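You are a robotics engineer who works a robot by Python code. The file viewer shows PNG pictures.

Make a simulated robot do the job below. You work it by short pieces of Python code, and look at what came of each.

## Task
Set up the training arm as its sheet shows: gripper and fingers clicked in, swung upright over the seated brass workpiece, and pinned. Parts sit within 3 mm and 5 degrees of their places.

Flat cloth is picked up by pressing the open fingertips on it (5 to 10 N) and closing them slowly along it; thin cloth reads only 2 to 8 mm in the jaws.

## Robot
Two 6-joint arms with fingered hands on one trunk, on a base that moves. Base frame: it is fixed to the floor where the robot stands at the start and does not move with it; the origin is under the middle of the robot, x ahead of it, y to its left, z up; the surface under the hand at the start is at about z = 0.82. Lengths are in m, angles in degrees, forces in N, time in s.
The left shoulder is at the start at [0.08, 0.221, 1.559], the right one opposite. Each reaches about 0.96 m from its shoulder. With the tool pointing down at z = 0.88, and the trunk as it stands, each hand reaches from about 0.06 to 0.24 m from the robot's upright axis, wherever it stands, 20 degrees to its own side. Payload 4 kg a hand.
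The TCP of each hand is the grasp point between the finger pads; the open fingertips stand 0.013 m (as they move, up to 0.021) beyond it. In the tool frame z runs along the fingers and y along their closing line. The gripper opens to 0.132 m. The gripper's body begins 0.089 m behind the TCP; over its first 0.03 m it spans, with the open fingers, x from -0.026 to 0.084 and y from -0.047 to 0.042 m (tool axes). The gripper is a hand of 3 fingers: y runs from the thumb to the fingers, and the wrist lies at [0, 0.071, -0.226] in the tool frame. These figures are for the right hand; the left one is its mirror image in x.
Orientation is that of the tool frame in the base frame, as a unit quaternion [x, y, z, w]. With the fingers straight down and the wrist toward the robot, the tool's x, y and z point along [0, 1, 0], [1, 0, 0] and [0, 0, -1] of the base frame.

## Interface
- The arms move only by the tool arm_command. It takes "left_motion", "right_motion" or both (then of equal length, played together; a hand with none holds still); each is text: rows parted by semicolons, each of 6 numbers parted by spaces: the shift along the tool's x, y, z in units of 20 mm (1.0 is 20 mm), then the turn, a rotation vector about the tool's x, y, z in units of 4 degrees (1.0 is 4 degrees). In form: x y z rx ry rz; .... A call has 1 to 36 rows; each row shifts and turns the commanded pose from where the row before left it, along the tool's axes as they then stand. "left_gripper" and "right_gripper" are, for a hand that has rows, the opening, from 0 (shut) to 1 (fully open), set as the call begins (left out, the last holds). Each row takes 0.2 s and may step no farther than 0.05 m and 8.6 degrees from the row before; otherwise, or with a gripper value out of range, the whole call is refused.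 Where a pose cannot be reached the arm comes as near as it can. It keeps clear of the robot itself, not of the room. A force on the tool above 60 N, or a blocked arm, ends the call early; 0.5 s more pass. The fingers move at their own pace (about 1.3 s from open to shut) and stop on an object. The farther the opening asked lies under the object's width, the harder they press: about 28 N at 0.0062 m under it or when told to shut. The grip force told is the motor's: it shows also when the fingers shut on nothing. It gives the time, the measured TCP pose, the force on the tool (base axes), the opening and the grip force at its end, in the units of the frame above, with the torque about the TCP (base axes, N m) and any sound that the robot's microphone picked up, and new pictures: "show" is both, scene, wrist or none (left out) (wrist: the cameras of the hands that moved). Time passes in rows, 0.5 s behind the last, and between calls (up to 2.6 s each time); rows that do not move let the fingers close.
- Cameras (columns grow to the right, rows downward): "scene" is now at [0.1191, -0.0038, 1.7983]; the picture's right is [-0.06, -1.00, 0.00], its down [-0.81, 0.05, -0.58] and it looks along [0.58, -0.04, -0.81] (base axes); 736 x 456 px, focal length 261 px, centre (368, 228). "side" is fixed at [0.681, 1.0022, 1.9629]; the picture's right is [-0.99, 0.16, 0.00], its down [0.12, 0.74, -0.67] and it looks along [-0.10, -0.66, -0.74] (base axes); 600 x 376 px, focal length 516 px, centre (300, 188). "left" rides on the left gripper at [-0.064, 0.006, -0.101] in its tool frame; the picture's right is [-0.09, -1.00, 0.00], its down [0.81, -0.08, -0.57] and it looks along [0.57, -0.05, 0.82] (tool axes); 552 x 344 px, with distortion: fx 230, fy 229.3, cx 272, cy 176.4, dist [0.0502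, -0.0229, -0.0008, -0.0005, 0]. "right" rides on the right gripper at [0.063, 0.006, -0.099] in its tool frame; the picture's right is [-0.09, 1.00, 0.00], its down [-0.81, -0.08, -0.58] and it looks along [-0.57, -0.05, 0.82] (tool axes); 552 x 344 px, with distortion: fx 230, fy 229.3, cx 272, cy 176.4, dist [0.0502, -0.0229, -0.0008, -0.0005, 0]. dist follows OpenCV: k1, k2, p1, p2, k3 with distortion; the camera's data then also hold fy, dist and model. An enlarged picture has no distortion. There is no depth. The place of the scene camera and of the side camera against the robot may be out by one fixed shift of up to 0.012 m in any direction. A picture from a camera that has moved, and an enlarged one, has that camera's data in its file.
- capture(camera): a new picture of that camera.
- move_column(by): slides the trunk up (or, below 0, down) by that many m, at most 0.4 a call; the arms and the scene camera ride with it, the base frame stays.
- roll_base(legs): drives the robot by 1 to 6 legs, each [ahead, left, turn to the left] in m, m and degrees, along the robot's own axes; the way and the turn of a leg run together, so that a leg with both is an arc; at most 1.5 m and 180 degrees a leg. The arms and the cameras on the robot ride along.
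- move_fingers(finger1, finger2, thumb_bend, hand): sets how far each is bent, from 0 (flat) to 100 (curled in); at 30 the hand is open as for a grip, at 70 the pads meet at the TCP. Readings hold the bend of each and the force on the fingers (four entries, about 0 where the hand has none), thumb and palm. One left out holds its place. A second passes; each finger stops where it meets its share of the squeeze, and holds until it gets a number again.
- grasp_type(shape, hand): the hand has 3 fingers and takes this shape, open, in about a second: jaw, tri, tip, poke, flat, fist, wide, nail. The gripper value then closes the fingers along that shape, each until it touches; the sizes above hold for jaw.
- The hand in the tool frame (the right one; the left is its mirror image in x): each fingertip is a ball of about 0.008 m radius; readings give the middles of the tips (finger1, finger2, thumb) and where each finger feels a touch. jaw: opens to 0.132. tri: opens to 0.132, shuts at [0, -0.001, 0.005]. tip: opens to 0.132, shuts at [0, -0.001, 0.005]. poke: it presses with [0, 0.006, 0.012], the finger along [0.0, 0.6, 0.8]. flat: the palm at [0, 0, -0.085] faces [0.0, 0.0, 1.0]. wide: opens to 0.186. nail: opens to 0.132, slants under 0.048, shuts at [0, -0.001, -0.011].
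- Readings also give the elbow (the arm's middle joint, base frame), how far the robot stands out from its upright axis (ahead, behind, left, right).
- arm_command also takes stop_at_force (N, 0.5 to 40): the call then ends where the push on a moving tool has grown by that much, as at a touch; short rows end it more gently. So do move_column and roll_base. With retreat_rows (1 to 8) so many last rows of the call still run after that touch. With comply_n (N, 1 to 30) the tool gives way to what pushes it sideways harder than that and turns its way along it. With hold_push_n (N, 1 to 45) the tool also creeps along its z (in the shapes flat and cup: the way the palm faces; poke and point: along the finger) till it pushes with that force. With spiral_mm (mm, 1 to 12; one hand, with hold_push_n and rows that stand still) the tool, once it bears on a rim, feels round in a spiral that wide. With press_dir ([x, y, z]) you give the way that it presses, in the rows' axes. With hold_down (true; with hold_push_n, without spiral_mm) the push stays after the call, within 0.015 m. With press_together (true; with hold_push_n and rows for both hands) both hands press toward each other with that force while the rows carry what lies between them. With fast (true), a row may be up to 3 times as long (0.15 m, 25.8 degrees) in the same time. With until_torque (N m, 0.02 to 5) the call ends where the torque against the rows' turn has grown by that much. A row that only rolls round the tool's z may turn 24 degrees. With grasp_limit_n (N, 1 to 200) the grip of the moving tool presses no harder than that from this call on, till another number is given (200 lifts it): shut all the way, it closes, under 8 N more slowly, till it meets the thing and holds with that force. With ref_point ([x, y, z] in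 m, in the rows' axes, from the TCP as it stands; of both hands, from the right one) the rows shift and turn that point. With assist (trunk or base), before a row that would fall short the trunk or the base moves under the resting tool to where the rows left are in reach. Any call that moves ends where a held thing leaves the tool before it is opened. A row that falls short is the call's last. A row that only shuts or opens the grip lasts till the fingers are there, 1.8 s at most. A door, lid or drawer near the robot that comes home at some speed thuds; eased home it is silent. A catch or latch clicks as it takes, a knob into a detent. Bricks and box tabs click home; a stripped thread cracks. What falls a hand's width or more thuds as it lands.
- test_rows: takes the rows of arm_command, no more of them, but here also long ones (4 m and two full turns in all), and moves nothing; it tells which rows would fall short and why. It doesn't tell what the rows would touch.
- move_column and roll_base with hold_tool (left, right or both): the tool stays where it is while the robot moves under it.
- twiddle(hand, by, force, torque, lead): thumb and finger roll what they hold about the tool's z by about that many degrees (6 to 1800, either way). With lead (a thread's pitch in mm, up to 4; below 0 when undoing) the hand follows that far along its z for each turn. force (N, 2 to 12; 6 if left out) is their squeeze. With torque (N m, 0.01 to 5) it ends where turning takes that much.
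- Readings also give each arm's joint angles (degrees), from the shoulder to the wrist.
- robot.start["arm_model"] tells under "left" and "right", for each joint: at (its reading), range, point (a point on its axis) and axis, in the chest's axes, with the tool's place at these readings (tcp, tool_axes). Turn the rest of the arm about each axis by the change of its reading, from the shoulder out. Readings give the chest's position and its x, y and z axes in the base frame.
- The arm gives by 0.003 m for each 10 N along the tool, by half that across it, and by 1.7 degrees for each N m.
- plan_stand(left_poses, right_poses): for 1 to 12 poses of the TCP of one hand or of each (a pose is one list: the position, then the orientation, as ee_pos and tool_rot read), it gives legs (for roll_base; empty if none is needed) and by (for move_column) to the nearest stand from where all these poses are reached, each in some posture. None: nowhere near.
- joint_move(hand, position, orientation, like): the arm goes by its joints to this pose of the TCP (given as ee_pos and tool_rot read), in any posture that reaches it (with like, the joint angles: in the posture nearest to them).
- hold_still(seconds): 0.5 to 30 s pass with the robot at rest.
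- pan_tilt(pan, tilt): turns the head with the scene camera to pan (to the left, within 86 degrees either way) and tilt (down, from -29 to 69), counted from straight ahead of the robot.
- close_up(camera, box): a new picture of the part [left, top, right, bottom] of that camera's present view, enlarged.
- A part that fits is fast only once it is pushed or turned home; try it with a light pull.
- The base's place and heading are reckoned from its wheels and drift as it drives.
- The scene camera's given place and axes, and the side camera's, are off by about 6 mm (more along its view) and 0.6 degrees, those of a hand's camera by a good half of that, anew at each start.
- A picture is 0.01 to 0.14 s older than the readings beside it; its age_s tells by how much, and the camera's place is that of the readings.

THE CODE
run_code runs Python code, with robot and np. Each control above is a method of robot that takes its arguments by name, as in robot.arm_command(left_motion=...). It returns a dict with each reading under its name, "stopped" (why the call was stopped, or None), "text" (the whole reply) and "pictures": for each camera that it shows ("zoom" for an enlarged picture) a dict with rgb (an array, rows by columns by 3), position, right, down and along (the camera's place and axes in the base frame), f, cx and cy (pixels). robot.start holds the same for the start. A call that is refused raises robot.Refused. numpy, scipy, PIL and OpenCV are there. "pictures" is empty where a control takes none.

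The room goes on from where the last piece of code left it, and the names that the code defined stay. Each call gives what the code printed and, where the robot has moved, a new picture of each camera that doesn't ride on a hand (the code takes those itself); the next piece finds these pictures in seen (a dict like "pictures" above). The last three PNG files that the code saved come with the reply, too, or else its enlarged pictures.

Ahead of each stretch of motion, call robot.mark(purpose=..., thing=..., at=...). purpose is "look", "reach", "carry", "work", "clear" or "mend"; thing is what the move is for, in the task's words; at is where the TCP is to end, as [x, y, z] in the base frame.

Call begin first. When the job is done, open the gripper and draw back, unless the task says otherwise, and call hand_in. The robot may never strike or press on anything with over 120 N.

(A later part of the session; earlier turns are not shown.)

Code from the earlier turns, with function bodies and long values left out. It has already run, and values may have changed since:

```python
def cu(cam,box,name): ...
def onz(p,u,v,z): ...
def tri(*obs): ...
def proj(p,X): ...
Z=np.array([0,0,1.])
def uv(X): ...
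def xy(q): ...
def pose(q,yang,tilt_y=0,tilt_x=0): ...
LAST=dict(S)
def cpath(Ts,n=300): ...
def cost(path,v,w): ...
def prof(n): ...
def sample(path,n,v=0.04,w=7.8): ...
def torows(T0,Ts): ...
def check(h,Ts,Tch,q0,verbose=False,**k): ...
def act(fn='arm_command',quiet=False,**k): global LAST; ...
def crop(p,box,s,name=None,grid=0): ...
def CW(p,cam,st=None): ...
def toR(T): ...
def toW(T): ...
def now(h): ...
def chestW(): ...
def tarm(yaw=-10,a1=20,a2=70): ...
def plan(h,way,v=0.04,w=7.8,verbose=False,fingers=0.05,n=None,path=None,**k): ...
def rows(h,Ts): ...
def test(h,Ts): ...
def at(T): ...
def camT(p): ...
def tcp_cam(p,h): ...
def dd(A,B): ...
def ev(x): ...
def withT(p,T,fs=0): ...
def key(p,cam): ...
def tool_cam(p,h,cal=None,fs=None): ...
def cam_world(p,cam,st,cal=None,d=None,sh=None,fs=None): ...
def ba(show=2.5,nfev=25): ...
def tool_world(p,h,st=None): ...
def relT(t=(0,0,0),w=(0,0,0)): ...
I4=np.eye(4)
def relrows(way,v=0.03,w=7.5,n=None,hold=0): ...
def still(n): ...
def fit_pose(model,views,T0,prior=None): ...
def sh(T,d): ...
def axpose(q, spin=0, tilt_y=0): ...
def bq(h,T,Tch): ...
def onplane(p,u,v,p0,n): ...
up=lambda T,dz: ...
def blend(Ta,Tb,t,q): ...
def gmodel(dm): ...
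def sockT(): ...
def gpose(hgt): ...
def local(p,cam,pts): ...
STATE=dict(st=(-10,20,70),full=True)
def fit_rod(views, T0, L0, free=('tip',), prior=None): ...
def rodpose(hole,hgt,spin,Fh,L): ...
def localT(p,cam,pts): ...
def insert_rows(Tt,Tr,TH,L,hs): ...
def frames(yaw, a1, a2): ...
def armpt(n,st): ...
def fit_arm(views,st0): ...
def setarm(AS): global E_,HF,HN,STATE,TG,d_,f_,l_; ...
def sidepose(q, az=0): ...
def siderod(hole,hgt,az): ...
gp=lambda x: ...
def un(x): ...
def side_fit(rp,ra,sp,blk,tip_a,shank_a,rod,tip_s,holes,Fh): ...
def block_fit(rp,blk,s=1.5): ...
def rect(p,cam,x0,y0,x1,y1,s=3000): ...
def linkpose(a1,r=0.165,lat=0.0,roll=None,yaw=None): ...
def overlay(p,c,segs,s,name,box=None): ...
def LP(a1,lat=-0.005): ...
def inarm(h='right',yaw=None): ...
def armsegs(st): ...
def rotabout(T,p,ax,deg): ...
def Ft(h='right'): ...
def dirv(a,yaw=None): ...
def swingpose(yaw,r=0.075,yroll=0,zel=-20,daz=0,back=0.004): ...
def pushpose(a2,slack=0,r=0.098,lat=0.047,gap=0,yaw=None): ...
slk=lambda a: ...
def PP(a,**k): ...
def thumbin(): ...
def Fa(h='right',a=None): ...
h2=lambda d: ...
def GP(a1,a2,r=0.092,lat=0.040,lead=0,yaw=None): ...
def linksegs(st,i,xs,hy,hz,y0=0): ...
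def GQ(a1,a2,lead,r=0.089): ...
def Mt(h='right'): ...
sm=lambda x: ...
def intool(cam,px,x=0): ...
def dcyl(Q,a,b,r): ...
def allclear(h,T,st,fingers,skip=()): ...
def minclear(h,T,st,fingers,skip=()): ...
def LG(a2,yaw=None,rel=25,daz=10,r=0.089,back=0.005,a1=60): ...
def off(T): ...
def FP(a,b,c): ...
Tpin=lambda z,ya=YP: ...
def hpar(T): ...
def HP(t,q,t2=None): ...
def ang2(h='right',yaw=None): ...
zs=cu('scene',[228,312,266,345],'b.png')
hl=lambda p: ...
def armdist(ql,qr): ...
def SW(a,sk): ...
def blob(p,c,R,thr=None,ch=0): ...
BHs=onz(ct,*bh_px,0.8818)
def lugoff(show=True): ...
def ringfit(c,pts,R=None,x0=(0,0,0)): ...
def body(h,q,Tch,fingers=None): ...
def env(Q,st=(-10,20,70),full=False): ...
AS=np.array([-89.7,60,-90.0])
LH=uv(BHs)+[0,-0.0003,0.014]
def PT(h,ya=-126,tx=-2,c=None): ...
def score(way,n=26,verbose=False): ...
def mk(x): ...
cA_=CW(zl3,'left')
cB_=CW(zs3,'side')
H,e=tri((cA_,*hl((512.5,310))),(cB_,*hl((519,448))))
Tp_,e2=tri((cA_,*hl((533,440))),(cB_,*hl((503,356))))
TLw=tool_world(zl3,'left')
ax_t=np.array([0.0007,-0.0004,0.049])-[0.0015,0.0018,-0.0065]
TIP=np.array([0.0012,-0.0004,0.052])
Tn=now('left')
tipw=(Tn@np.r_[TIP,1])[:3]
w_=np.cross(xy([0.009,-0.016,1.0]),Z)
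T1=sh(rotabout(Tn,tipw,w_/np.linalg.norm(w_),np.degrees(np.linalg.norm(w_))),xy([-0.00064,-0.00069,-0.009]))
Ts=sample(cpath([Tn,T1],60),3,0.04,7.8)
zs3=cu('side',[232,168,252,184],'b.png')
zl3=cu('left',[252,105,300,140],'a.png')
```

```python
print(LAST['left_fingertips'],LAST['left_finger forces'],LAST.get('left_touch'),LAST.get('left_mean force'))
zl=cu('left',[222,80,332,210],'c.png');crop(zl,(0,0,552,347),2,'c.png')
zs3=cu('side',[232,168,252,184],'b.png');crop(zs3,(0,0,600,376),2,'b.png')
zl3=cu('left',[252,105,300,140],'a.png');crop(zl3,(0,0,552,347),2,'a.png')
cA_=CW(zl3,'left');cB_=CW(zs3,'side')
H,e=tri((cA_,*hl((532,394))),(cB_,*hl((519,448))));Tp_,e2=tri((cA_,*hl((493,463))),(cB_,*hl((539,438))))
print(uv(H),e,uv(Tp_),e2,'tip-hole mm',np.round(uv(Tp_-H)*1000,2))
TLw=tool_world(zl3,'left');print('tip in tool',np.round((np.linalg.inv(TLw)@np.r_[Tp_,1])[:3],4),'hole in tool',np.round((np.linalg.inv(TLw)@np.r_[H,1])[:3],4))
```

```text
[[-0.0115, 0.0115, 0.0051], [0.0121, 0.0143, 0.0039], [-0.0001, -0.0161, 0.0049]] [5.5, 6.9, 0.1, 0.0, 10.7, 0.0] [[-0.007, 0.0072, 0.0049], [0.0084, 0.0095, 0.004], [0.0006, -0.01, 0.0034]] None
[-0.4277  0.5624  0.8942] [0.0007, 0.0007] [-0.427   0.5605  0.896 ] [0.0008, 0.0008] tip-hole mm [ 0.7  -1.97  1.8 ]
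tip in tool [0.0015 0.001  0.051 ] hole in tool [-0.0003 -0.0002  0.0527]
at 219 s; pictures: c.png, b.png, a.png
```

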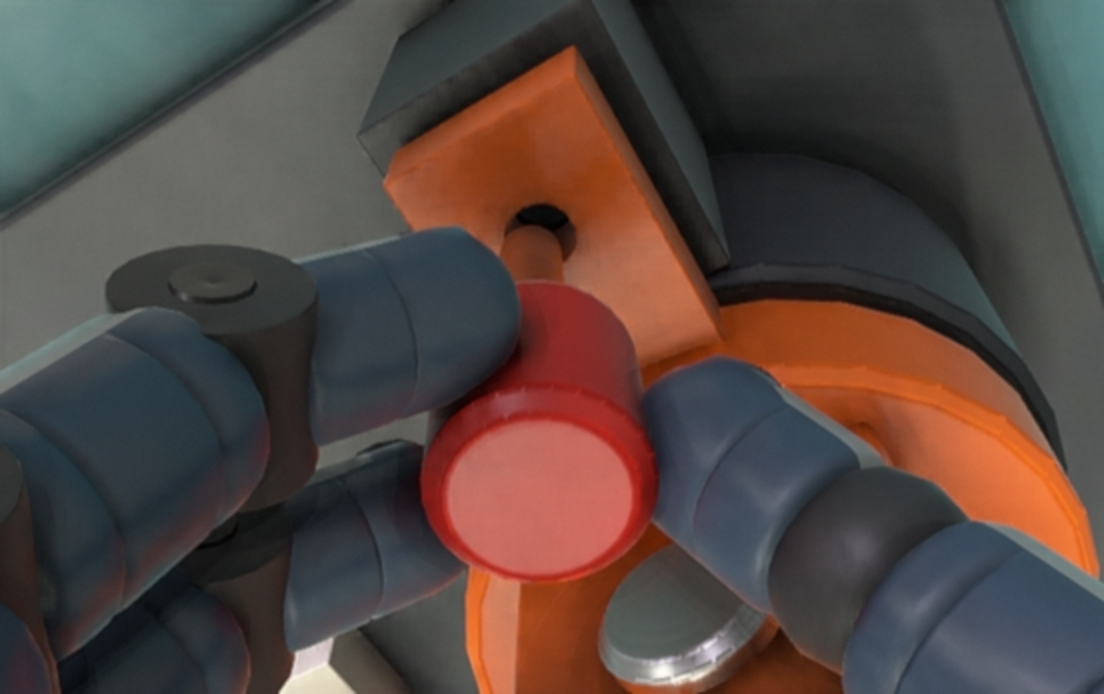

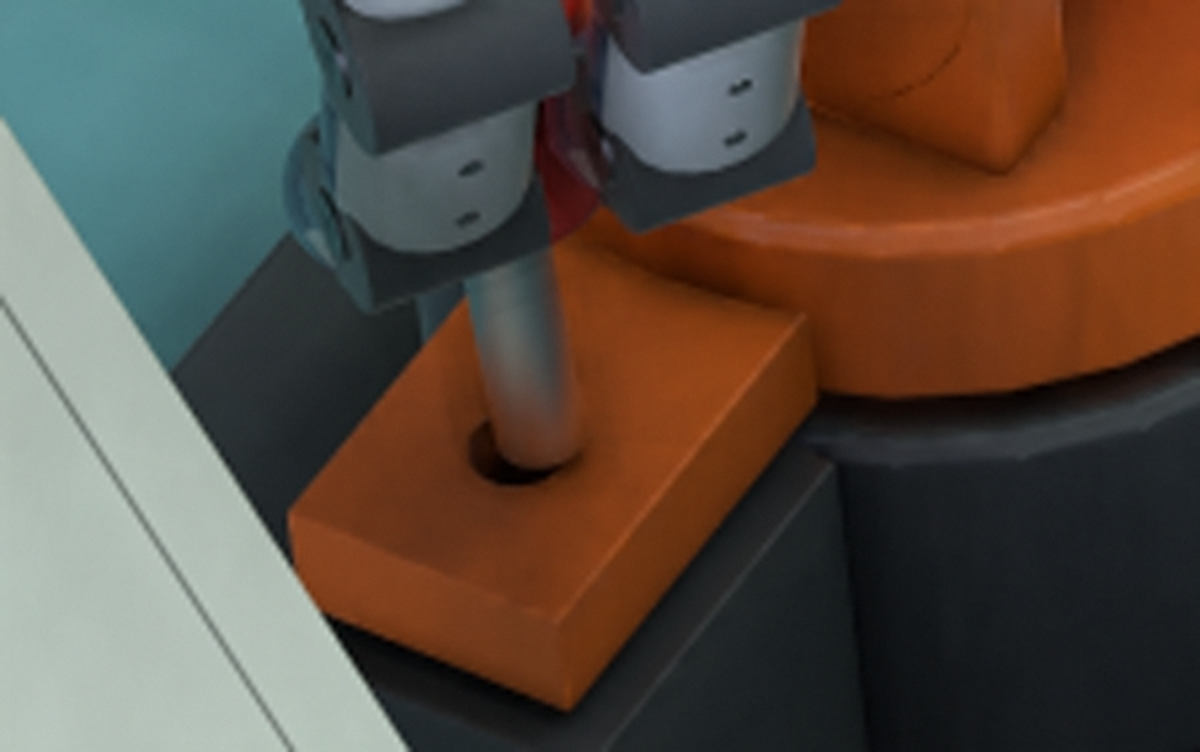

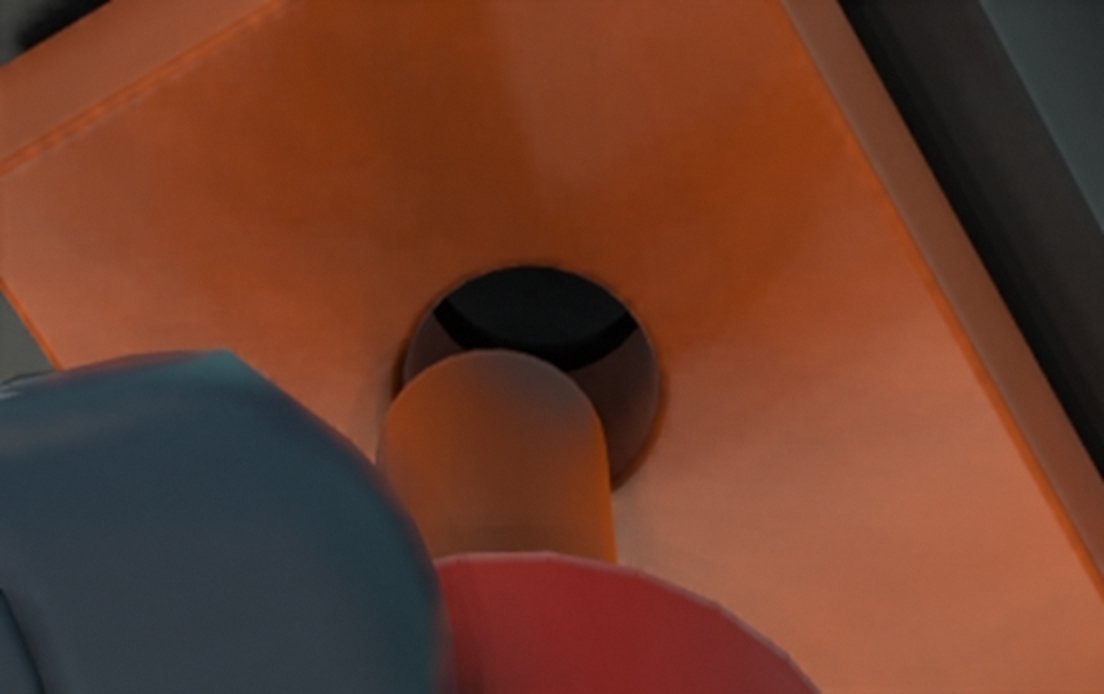

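```python
Tn=now('left');TIP=np.array([0.0015,0.001,0.051])
ctl=tool_cam(zl,'left');top,_=ringfit(ctl,[hl(p) for p in [(421,483),(658,483),(538,388),(456,416),(619,414),(540,583)]],0.011,(0,0,-0.003));print(top)
ax_t=TIP-top;a_up=-(Tn[:3,:3]@ax_t)/np.linalg.norm(ax_t);print('up axis',np.round(uv(a_up),3),'tool',np.round(uv(-Tn[:3,2]),3))
print('side: vertical',(proj(cB_,Tp_+[0,0,0.021])-proj(cB_,Tp_))*2,'model axis',(proj(cB_,Tp_+a_up*0.021)-proj(cB_,Tp_))*2,'seen',np.array([511,270])-[539,438])
```

```text
[ 0.0016  0.0006 -0.0044]
up axis [0.013 0.046 0.999] tool [0.008 0.041 0.999]
side: vertical [ -22.2205 -164.6058] model axis [ -29.8531 -170.2081] seen [ -28 -168]
at 219 s; pictures: none, as the robot has not moved
```

```python
tipw=(Tn@np.r_[TIP,1])[:3];w_=np.cross(xy([0.012,0.041,1.0]),Z)
T1=sh(rotabout(Tn,tipw,w_/np.linalg.norm(w_),np.degrees(np.linalg.norm(w_))),xy([-0.0007,0.00197,0.0004]))
print(allclear('left',T1,AS,0.015),allclear('left',up(T1,-0.034),AS,0.026))
Ts=sample(cpath([Tn,T1],60),3,0.04,7.8)
r=act(left_motion=torows(Tn,Ts));CL=T1
print(LAST['left_fingertips'],LAST['left_finger forces'])
zs3=cu('side',[232,168,252,184],'b.png');crop(zs3,(0,0,600,376),2,'b.png')
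zl3=cu('left',[252,105,300,140],'a.png');crop(zl3,(0,0,552,347),2,'a.png')
```

```text
((18, [2, 13, 91, 17, -68, 154]), [(0.013, 'cam', 'sheet'), (0.015, 'thumb', 'turret'), (0.028, 'box', 'upper')]) ((20, [2, 13, 86, 18, -62, 152]), [(0.006, 'thumb', 'turret'), (0.018, 'box', 'upper'), (0.028, 'cam', 'sheet')])
t 220.2 stopped: None
  left uv [-0.438   0.5578  0.9472] F [0.3, -0.2, -0.7] M [0.01, 0.02, -0.02] open 0.0143 grip 12.6 q [1.9, 12.8, 0.0, 92.0, 16.9, -68.4, 154.6]
  ["left joints allow a turn about the tool's z of: [90.0, -10.0]"]
[[-0.0115, 0.0115, 0.0051], [0.0121, 0.0143, 0.0039], [-0.0001, -0.0161, 0.0049]] [5.6, 7.0, 0.0, 0.1, 10.6, 0.1]
at 220 s; pictures: scene, side, b.png, a.png
```

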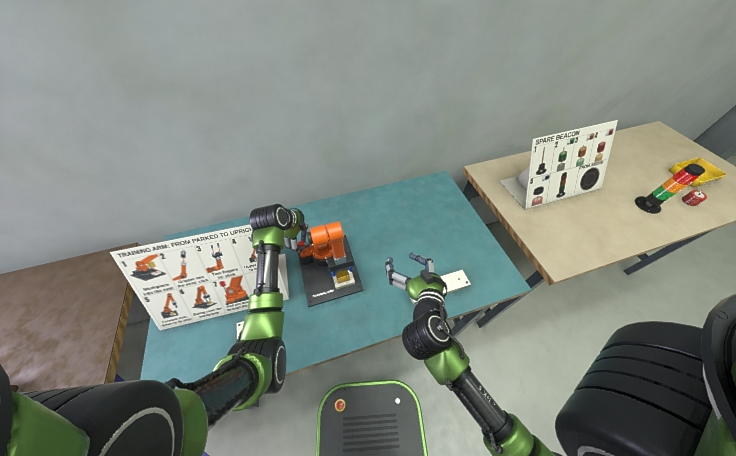

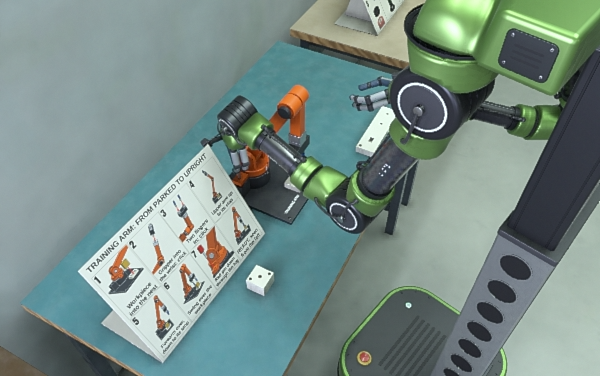

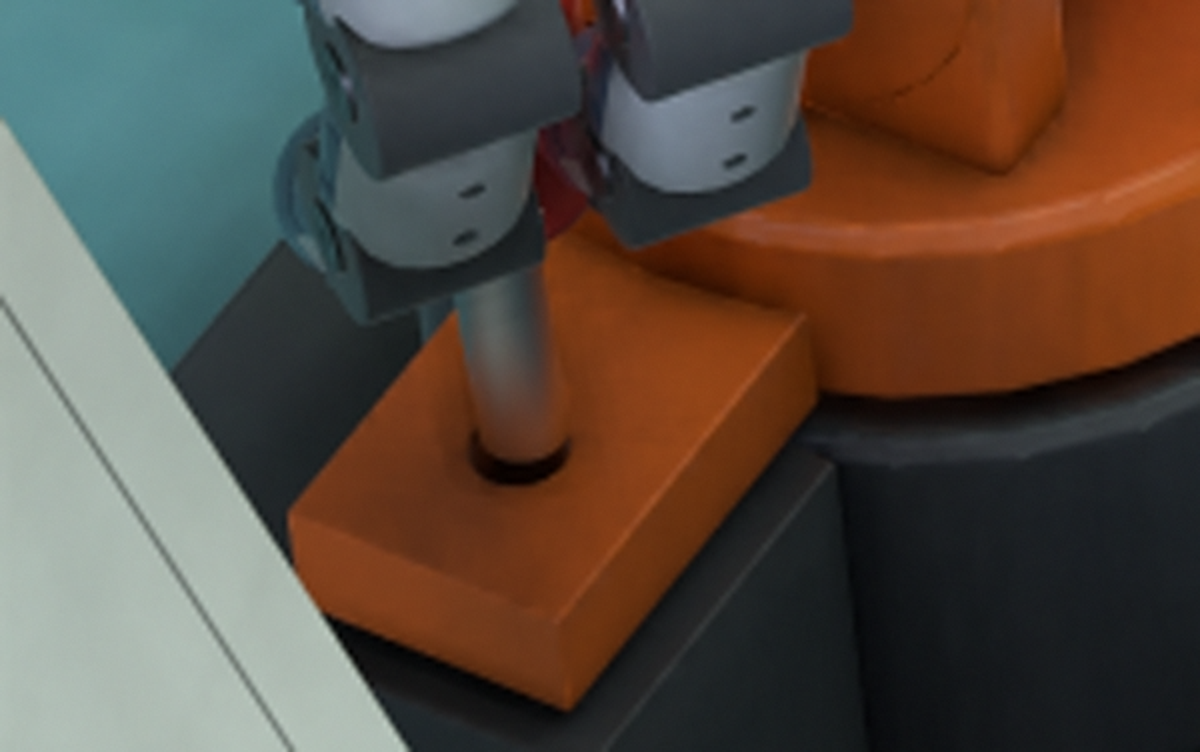

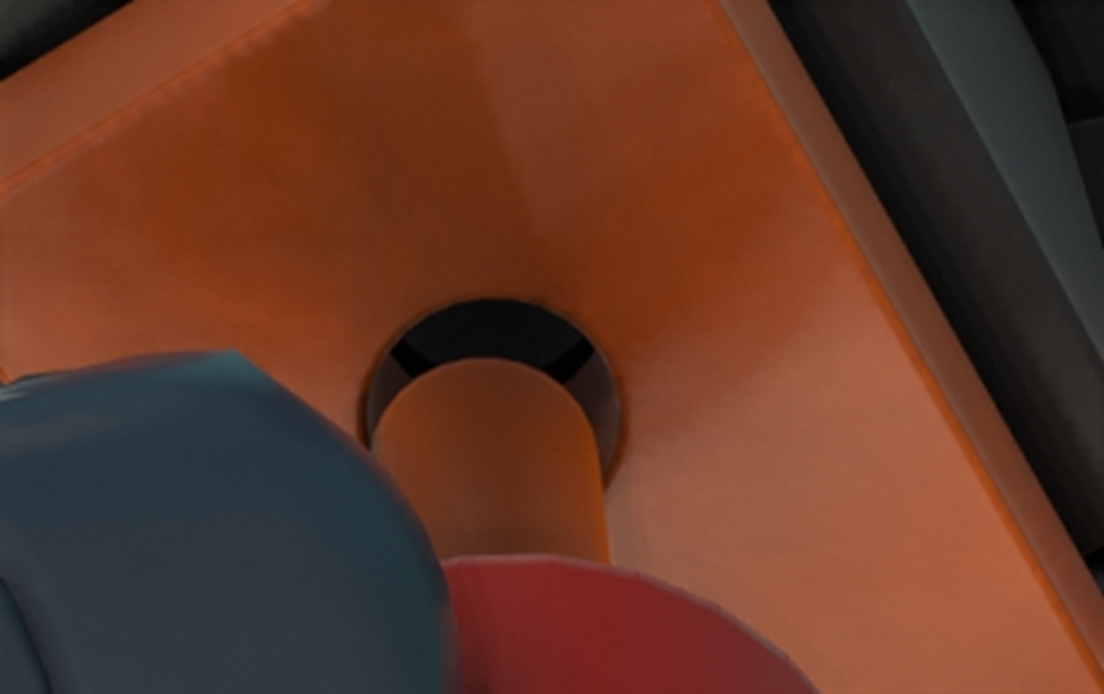

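```python
cA_=CW(zl3,'left');cB_=CW(zs3,'side')
H,e=tri((cA_,*hl((494,426))),(cB_,*hl((519,448))));Tp_,e2=tri((cA_,*hl((486,471))),(cB_,*hl((523,432))))
dlt=Tp_-H;print('tip-hole mm',np.round(uv(dlt)*1000,2))
Tn=now('left');cor=-dlt*[1,1,0]
zs_=[0.0003,0.0015,0.003,0.005,0.008,0.011,0.0135,0.0155,0.0175,0.02,0.023,0.026,0.029,0.0315,0.0335,0.035,0.0365,0.038,0.0395,0.041]
Ts=[sh(Tn,cor-[0,0,z_]) for z_ in zs_]
z0=Tn[2,3]
r=act(left_motion=torows(Tn,Ts),stop_at_force=5)
print('went',round((z0-now('left')[2,3])*1000,1),'F',Ft('left'),LAST['left_fingertips'],LAST['left_finger forces'])
zs3=cu('side',[228,160,262,188],'b.png');crop(zs3,(0,0,600,376),2,'b.png')
zl3=cu('left',[222,80,332,210],'a.png');crop(zl3,(0,0,552,347),2,'a.png')
zp=cu('scene',[285,228,330,268],'c.png')
```

```text
tip-hole mm [ 0.33 -0.57  2.2 ]
t 224.5 stopped: stopped in row 19 (left hand): the force on the tool changed by as much as was asked; the commanded pose now lies on the row's line, as far along as the tool got
  left uv [-0.4384  0.5562  0.9146] F [-0.3, 0.0, 0.6] M [0.01, 0.01, 0.02] open 0.0147 grip 17.9 q [1.9, 12.3, 0.0, 87.3, 17.6, -63.2, 152.9]
  ["left joints allow a turn about the tool's z of: [100.0, -10.0]", "stopped in row 19 (left hand): the force on the tool changed by as much as was asked; the commanded pose now lies on the row's line, as far along as the tool got"]
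went 32.6 F [ 0.3  0.1 -0.6] [[-0.0115, 0.0115, 0.0051], [0.0121, 0.0143, 0.0039], [-0.0007, -0.0154, 0.0027]] [9.4, 9.6, 0.0, 0.1, 16.1, 0.1]
at 224 s; pictures: scene, side, b.png, a.png, c.png
```

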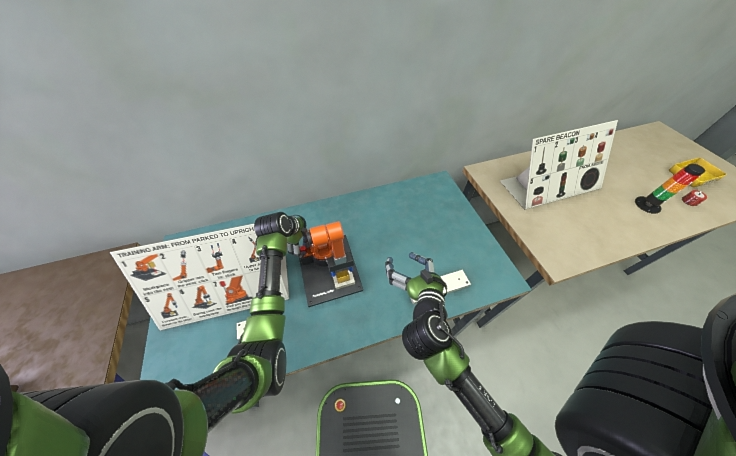

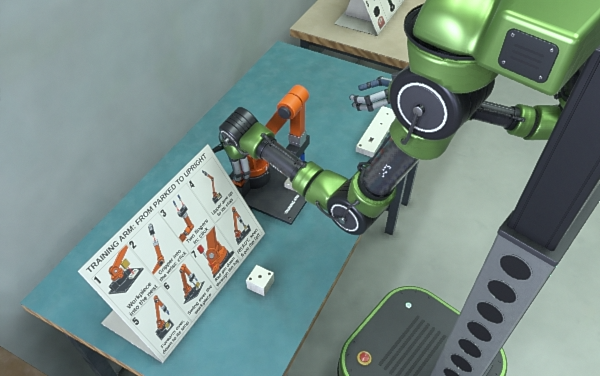

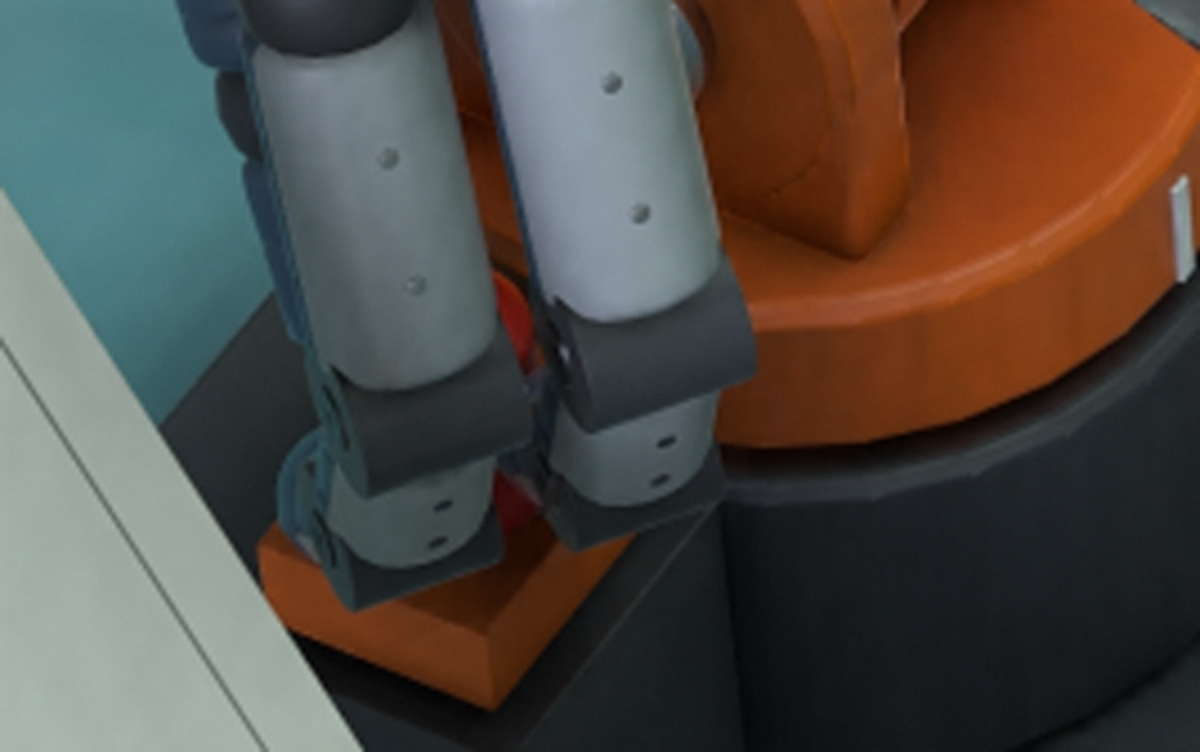

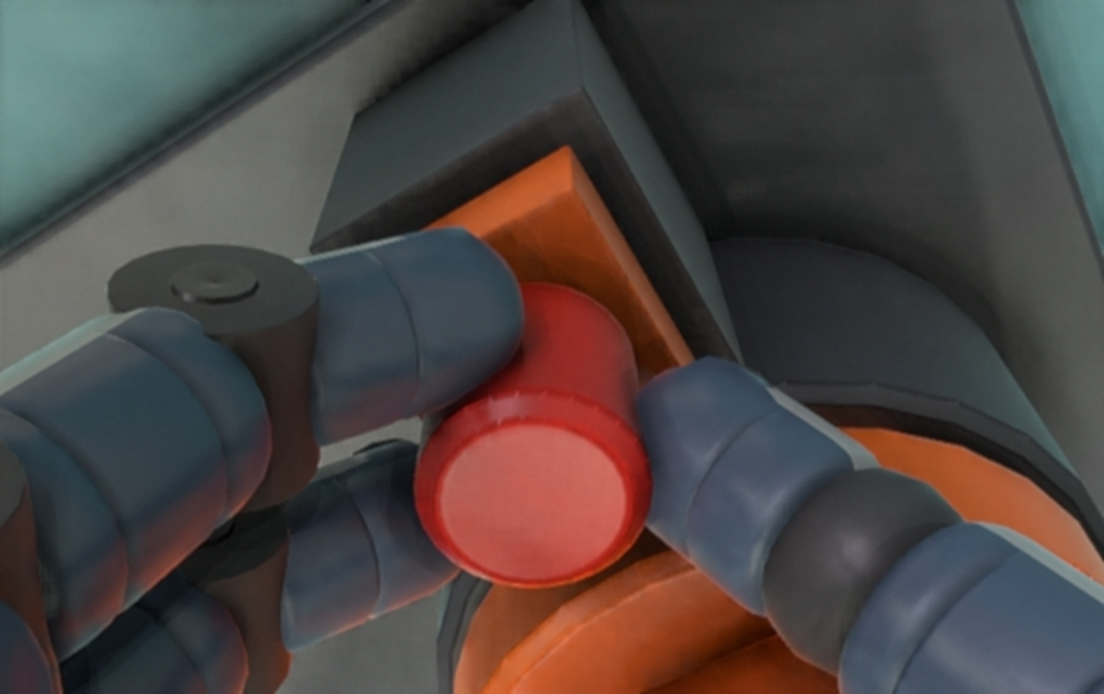

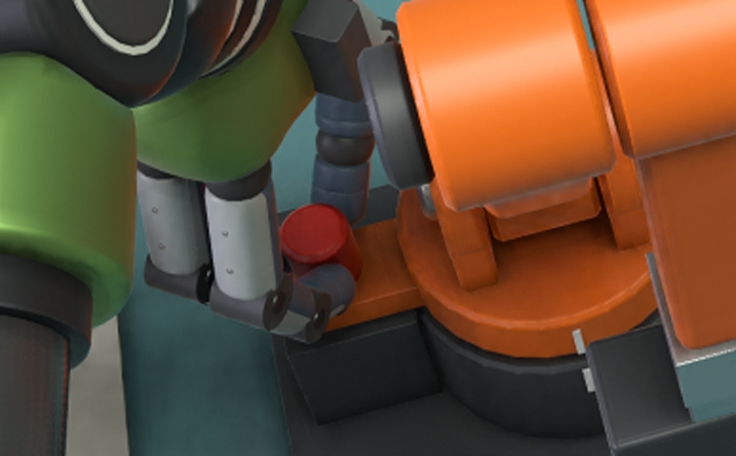

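```python
ctl=tool_cam(zl3,'left');top,res_=ringfit(ctl,[hl(p) for p in [(414,487),(652,487),(533,391),(450,420),(613,418),(534,588)]],0.011,(0,0,-0.003));print('ring',top,res_)
cA_=CW(zl3,'left');cB_=CW(zs3,'side');cC_=CW(zp,'scene')
Xt,e=tri((cA_,*hl((532,502))),(cC_,314,232));print('head top',uv(Xt),e)
Xc,e=tri((cA_,*hl((573,181))),(cB_,*hl((258,545))));print('lug corner (left+side)',uv(Xc),e)
# the same head in its holder, measured with the same two cameras: top 0.8857, holder top 0.8604
TLw=tool_world(zl3,'left');Ti=np.linalg.inv(TLw)
print('corner in tool',np.round((Ti@np.r_[Xc,1])[:3],4),'top in tool',np.round((Ti@np.r_[Xt,1])[:3],4))
print('foot on axis',[ (z_,np.round(onz(ctl,*hl((543,283)),z_),4)) for z_ in (0.018,0.02,0.022)])
print('lug top px',np.round(proj(cC_,Xc),1))
crop(zp,(250,180,430,360),5,'c.png')
```

```text
ring [ 0.0015  0.0012 -0.0053] [-0.01  0.03  0.07 -0.02 -0.07 -0.  ]
head top [-0.429   0.5618  0.9212] [0.0004, 0.0004]
lug corner (left+side) [-0.4442  0.5763  0.894 ] [0.0001, 0.0001]
corner in tool [-0.0188 -0.001   0.022 ] top in tool [ 0.0022  0.0015 -0.005 ]
foot on axis [(0.018, array([-0.0091,  0.0011,  0.018 ])), (0.02, array([-0.0082,  0.0009,  0.02  ])), (0.022, array([-0.0073,  0.0008,  0.022 ]))]
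lug top px [278.2 250.1]
at 224 s; pictures: c.png
```

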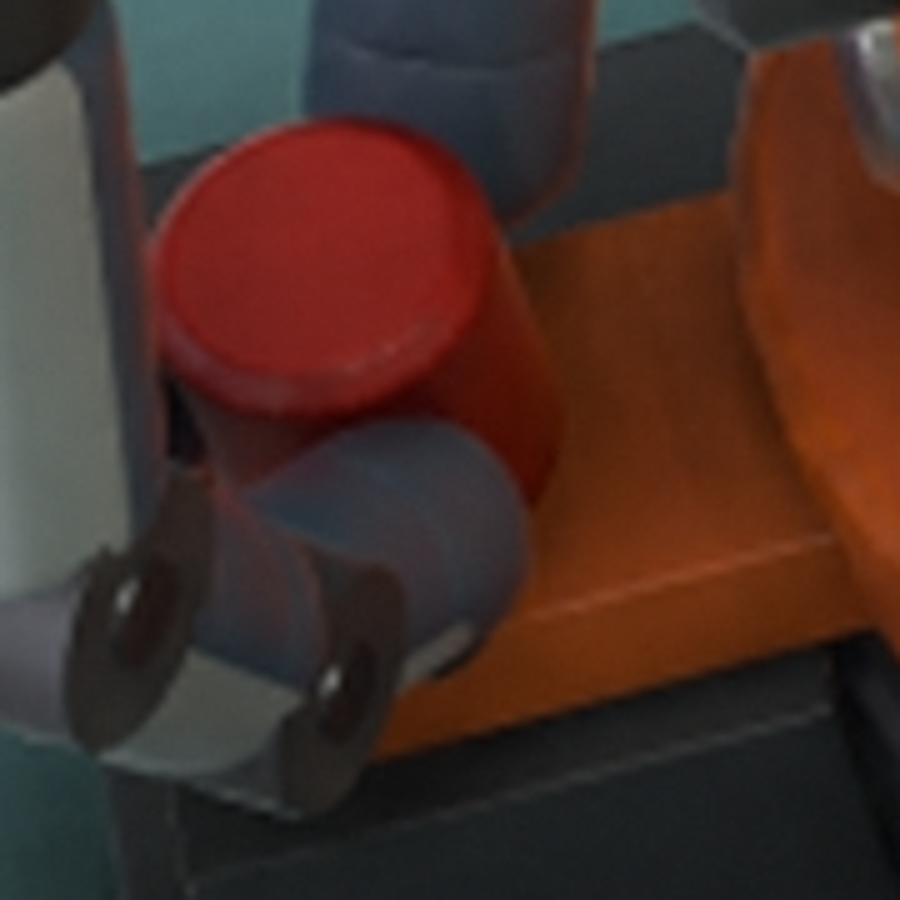

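```python
zb=now('left')[2,3]
r=act(left_motion=still(4),hold_push_n=8)
print('went',round((zb-now('left')[2,3])*1000,1),'F',Ft('left'),LAST.get('left_mean force'),LAST['left_fingertips'],LAST['left_finger forces'])
zl3=cu('left',[222,80,332,210],'a.png');crop(zl3,(0,0,552,347),2,'a.png')
zp=cu('scene',[285,228,330,268],'c.png');crop(zp,(250,180,430,360),5,'c.png')
```

```text
t 225.4 stopped: None
  left uv [-0.4383  0.5569  0.9134] F [-2.1, 1.1, 7.8] M [0.04, 0.02, -0.02] open 0.0148 grip 18.2 q [2.0, 12.4, 0.0, 86.9, 17.7, -62.9, 152.7]
  ["left joints allow a turn about the tool's z of: [100.0, -10.0]"]
went 1.2 F [ 1.7  1.7 -7.8] [-0.33, 0.27, 5.14] [[-0.0115, 0.0115, 0.0051], [0.0121, 0.0143, 0.0039], [-0.0007, -0.0154, 0.0027]] [9.7, 10.7, 0.1, 0.0, 16.4, 0.0]
at 225 s; pictures: scene, side, a.png, c.png
```

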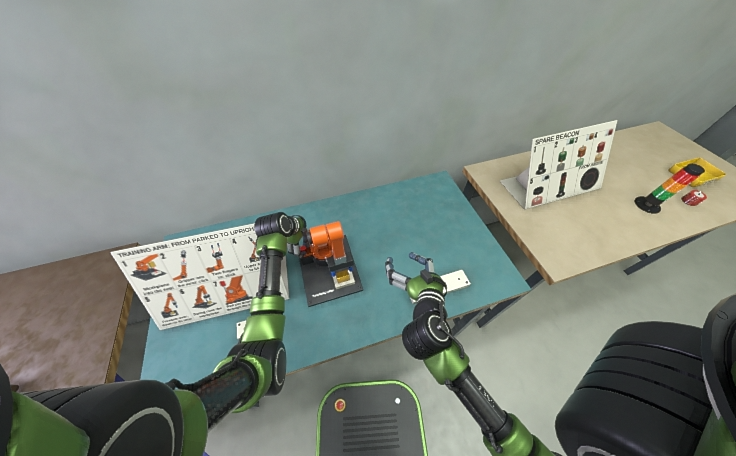

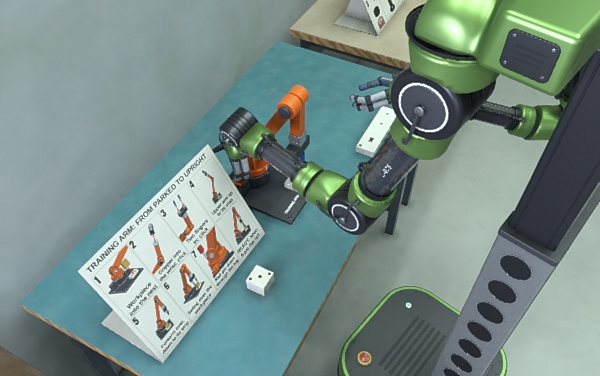

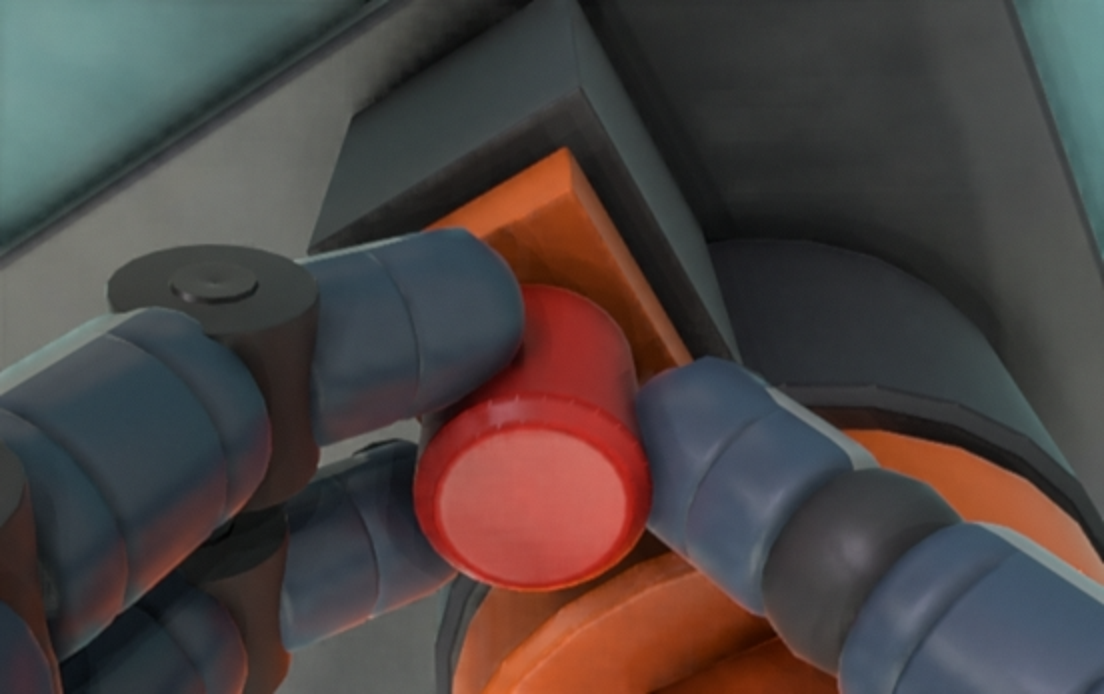

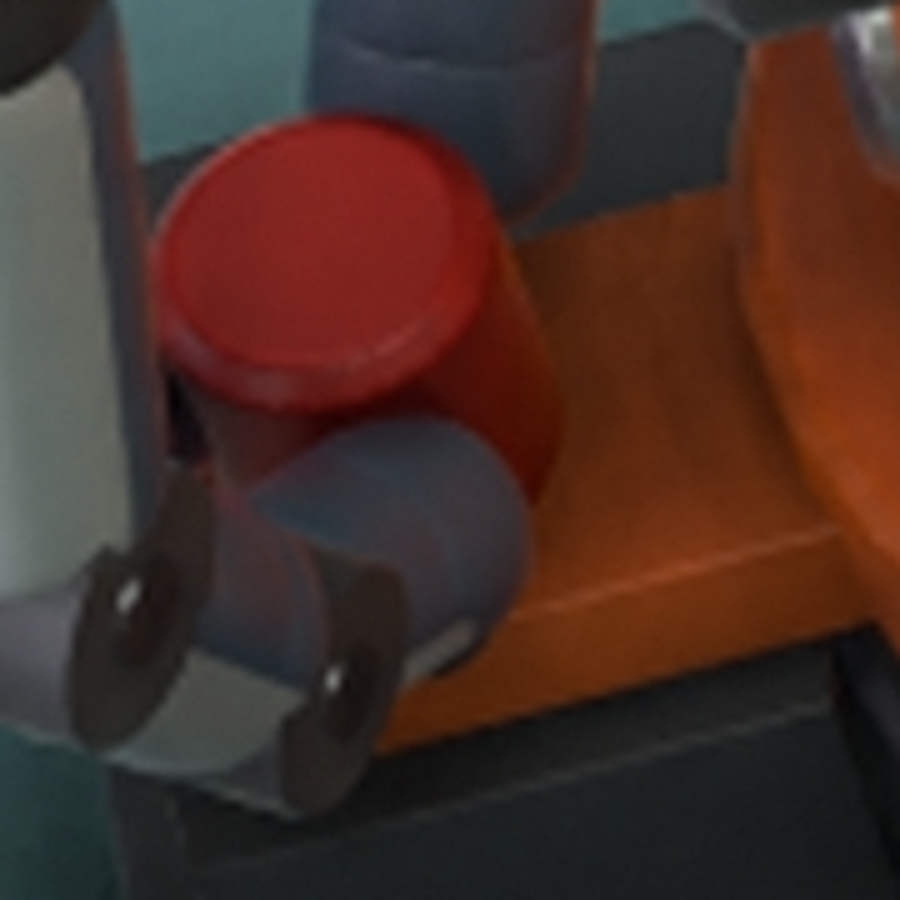

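```python
def ringseg(c,r,z,col): return ([c+[r*np.cos(a),r*np.sin(a),z] for a in np.linspace(0,2*np.pi,50)],col)
zs3=cu('side',[232,166,252,184],'b.png');cB_=CW(zs3,'side');LHs=BHs+[0,0,0.014]
overlay(zs3,cB_,[ringseg(LHs,0.011,0,'lime'),ringseg(LHs,0.011,0.023,'cyan'),ringseg(LHs,0.009,0.025,'yellow')],2,'b.png')
cC_=CW(zp,'scene')
overlay(zp,cC_,[ringseg(LHs,0.011,0,'lime'),ringseg(LHs,0.011,0.023,'cyan'),ringseg(LHs,0.009,0.025,'yellow'),([LHs+xy([a,-0.015,0]) for a in (-0.015,0.03)],'white'),([LHs+xy([a,-0.02,-0.014]) for a in (-0.018,0.03)],'white')],5,'c.png',box=(250,180,450,380))
# the same overlay on the earlier picture of the pin resting in its holder
cs=CW(zs,'scene');cn=[onz(cs,*p,0.8604) for p in [(228,157),(447,92),(459,303),(233,372)]];cc_=np.mean(cn,0)
overlay(zs,cs,[ringseg(cc_,0.011,0,'lime'),ringseg(cc_,0.011,0.023,'cyan'),ringseg(cc_,0.009,0.025,'yellow')],4,'a.png',box=(200,100,470,330))
```

```text
at 225 s; pictures: b.png, c.png, a.png
```

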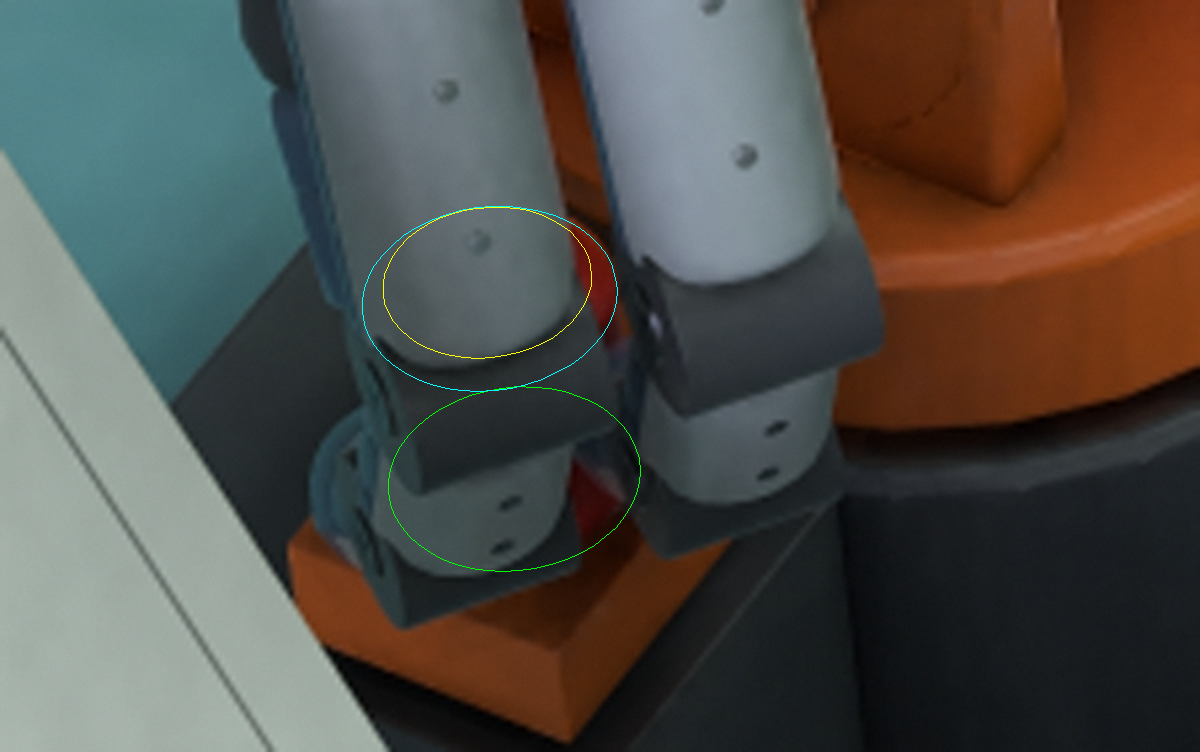

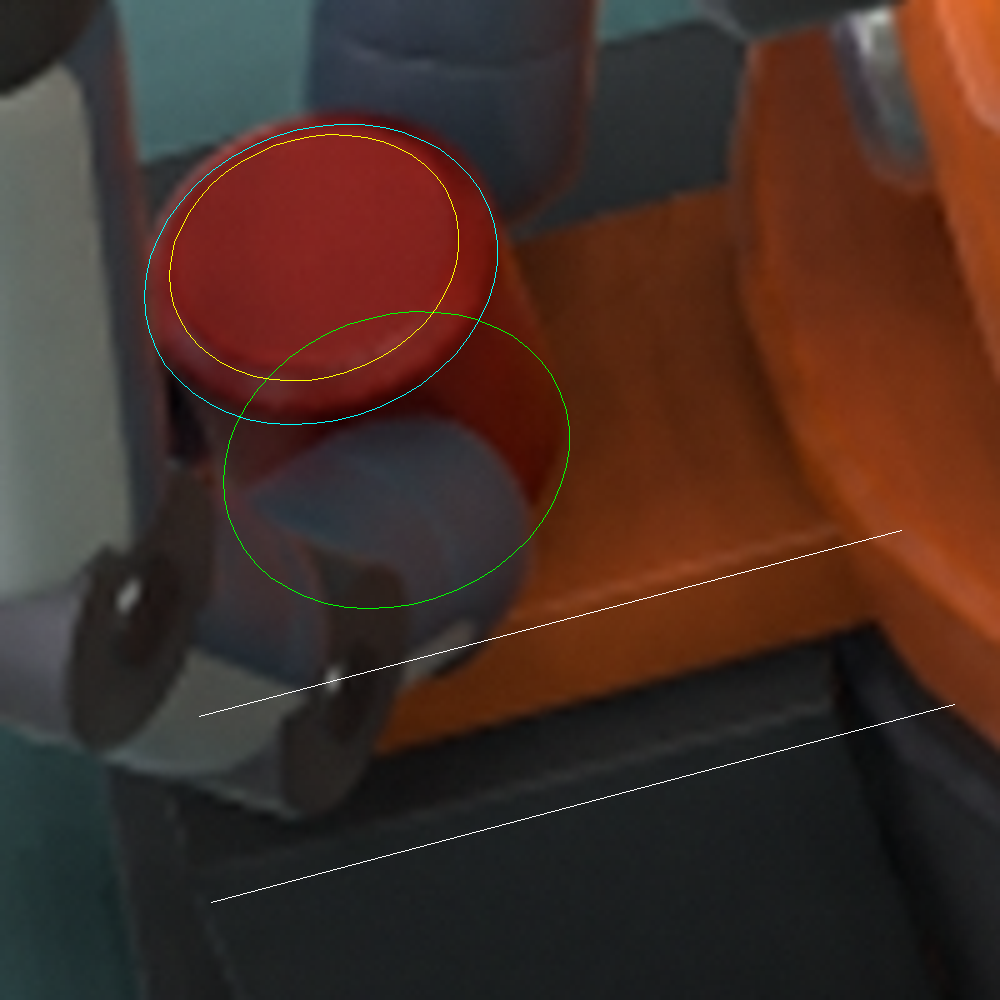

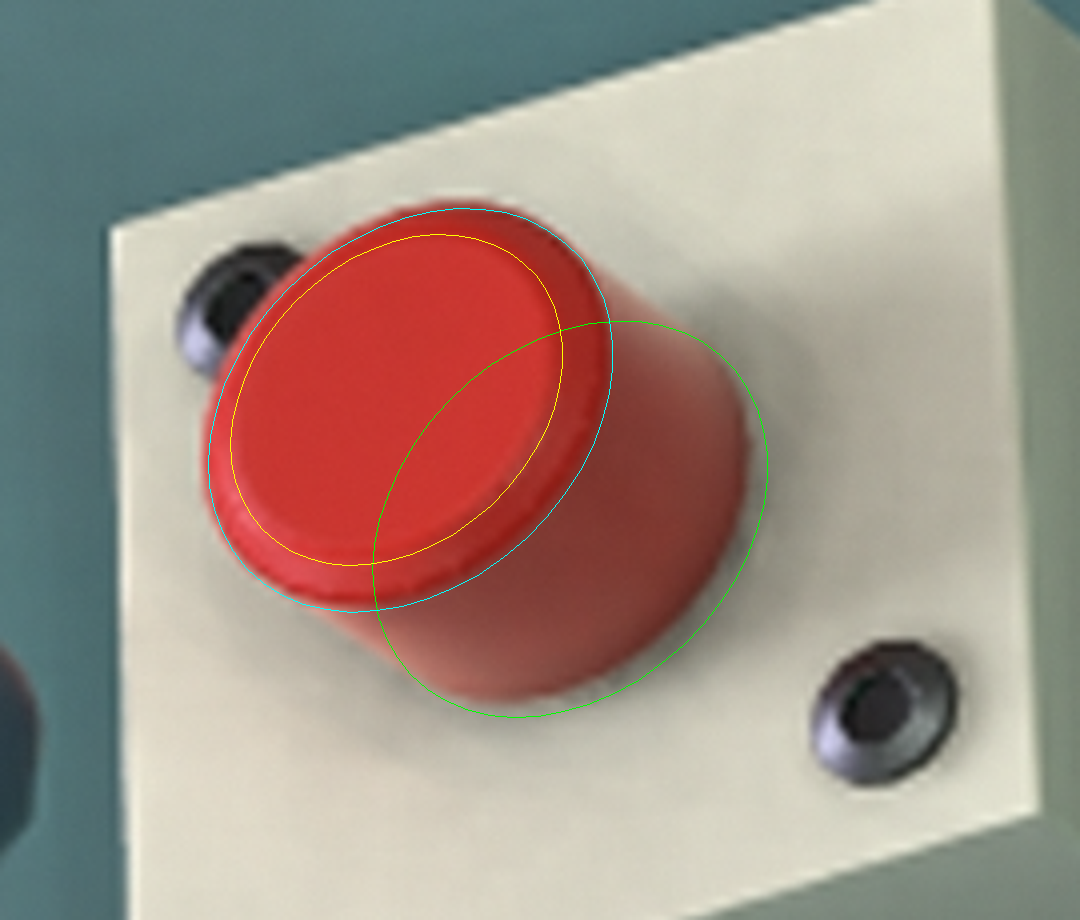

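```python
robot.mark(purpose='clear',thing='red pin',at=at(pose([-0.52,0.33,1.0],-135)))
r=act(left_motion=torows(I4,[relT((0,0,-0.001)),relT((0,0,-0.002)),relT((0,0,-0.002))]),left_gripper=0.23)
print(Ft('left'),LAST['left_fingertips'],LAST['left_finger forces'])
zl3=cu('left',[192,60,362,240],'a.png');crop(zl3,(0,0,552,347),2,'a.png')
TL0=now('left');qL0=np.array(LAST['left_joint angles']);Tch=chestW();q0_=uv(TL0[:3,3]);print(q0_)
way=[up(TL0,0.018),pose([q0_[0]+0.0005,q0_[1]-0.002,0.948],-129),pose([-0.432,0.535,0.968],-141),pose([-0.466,0.46,0.977],-148),pose([-0.53,0.35,0.985],-142),pose([-0.55,0.31,0.985],-140)]
pl=cpath([TL0]+way,300)
c=cost(pl,0.028,6.0);vv=np.array([uv(T[:3,3])[1] for T in pl]);wgt=1+0.9*sm((vv-0.42)/0.06);cc=np.r_[0,np.cumsum(np.diff(c)*wgt[1:])]
n=1
while prof(n)[-1]<cc[-1]: n+=1
TsL=[pl[min(np.searchsorted(cc,t),len(pl)-1)] for t in prof(n)/prof(n)[-1]*cc[-1]];TsL[-1]=pl[-1]
qL=check('left',TsL,Tch,qL0,True,fingers=0.03,**STATE);test('left',TsL)
print([round(float((dcyl(body('left',q,Tch,0.03)[0],LH,LH+[0,0,0.026],0.011)-body('left',q,Tch,0.03)[1]).min()),4) for q in qL[:8]])
```

```text
t 227.2 stopped: None
  left uv [-0.4389  0.5568  0.9114] F [-0.4, 0.2, 0.9] M [0.0, 0.0, 0.0] open 0.031 grip 0.0 q [2.0, 12.2, 0.0, 86.9, 17.7, -62.8, 152.7]
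  ["left joints allow a turn about the tool's z of: [100.0, -10.0]"]
[ 0.3  0.3 -0.9] [[-0.0124, 0.0232, 0.0054], [0.012, 0.0235, 0.0054], [-0.0001, -0.0232, 0.004]] [0.0, 0.1, 0.0, 0.1, 0.1, 0.0]
[-0.4302  0.5629  0.9114]
[-0.4302  0.5629  0.9172] [  2.  13.  87.  18. -63. 152.] 20 (0.007, 'thumb', 'turret')
[-0.4302  0.5629  0.9297] [  2.  13.  89.  18. -65. 153.] 19 (0.01, 'thumb', 'turret')
[-0.4299  0.5618  0.9434] [  2.  13.  91.  18. -68. 152.] 20 (0.011, 'thumb', 'turret')
[-0.4296  0.5578  0.954 ] [  3.  13.  93.  20. -71. 149.] 23 (0.011, 'thumb', 'turret')
[-0.4298  0.5523  0.9594] [  3.  13.  94.  22. -73. 146.] 26 (0.011, 'thumb', 'turret')
[-0.4303  0.5462  0.9634] [  3.  12.  95.  23. -75. 144.] 28 (0.011, 'cam', 'sheet')
[-0.4316  0.5372  0.9673] [  4.  11.  97.  25. -77. 141.] 31 (0.011, 'cam', 'sheet')
[-0.4352  0.524   0.9704] [  4.  10. 100.  27. -79. 139.] 33 (0.007, 'cam', 'sheet')
[-0.4408  0.5103  0.9724] [  5.   8. 103.  28. -81. 137.] 34 (0.007, 'cam', 'sheet')
[-0.4468  0.4976  0.9738] [  5.   6. 105.  29. -83. 136.] 32 (0.014, 'cam', 'sheet')
[-0.4533  0.4844  0.975 ] [  6.   4. 107.  29. -84. 135.] 31 (0.02, 'cam', 'sheet')
[-0.46    0.4715  0.976 ] [  7.   2. 110.  30. -85. 134.] 30 (0.028, 'cam', 'sheet')
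[-0.4675  0.4572  0.9773] [  8.   0. 112.  31. -86. 133.] 29 (0.036, 'strap', 'upper')
[-0.4766  0.4405  0.9789] [  9.  -2. 116.  31. -87. 133.] 28 (0.043, 'strap', 'hub')
[-0.4892  0.419   0.981 ] [ 11.  -6. 120.  31. -88. 133.] 27 (0.053, 'strap', 'hub')
[-0.5034  0.3957  0.983 ] [ 13. -10. 124.  31. -88. 132.] 23 (0.068, 'strap', 'hub')
[-0.518   0.3714  0.9845] [ 16. -14. 127.  32. -89. 131.] 20 (0.088, 'strap', 'hub')
[-0.5313  0.3476  0.985 ] [ 19. -18. 131.  33. -89. 130.] 16 (0.109, 'strap', 'hub')
[-0.5411  0.3284  0.985 ] [ 21. -21. 133.  33. -89. 128.] 14 (0.126, 'strap', 'hub')
[-0.547   0.3161  0.985 ] [ 23. -23. 134.  34. -89. 127.] 13 (0.137, 'strap', 'hub')
[-0.55   0.31   0.985] [ 24. -24. 135.  34. -89. 126.] 12 (0.142, 'strap', 'hub')
left 21 rows; joint margin 11.9 clear (0.007, 'cam', 'sheet')
left hand would fall short: row 21 (row 21: the arm would meet the robot's body; short by 0.007 m and 0.0 degrees; the last pose is in reach with the trunk moved by -0.05 m; with assist the robot looks for a place from which the rows are in reach)
[0.0041, 0.0044, 0.0119, 0.0202, 0.0247, 0.0284, 0.0327, 0.0379]
at 227 s; pictures: scene, side, a.png
```

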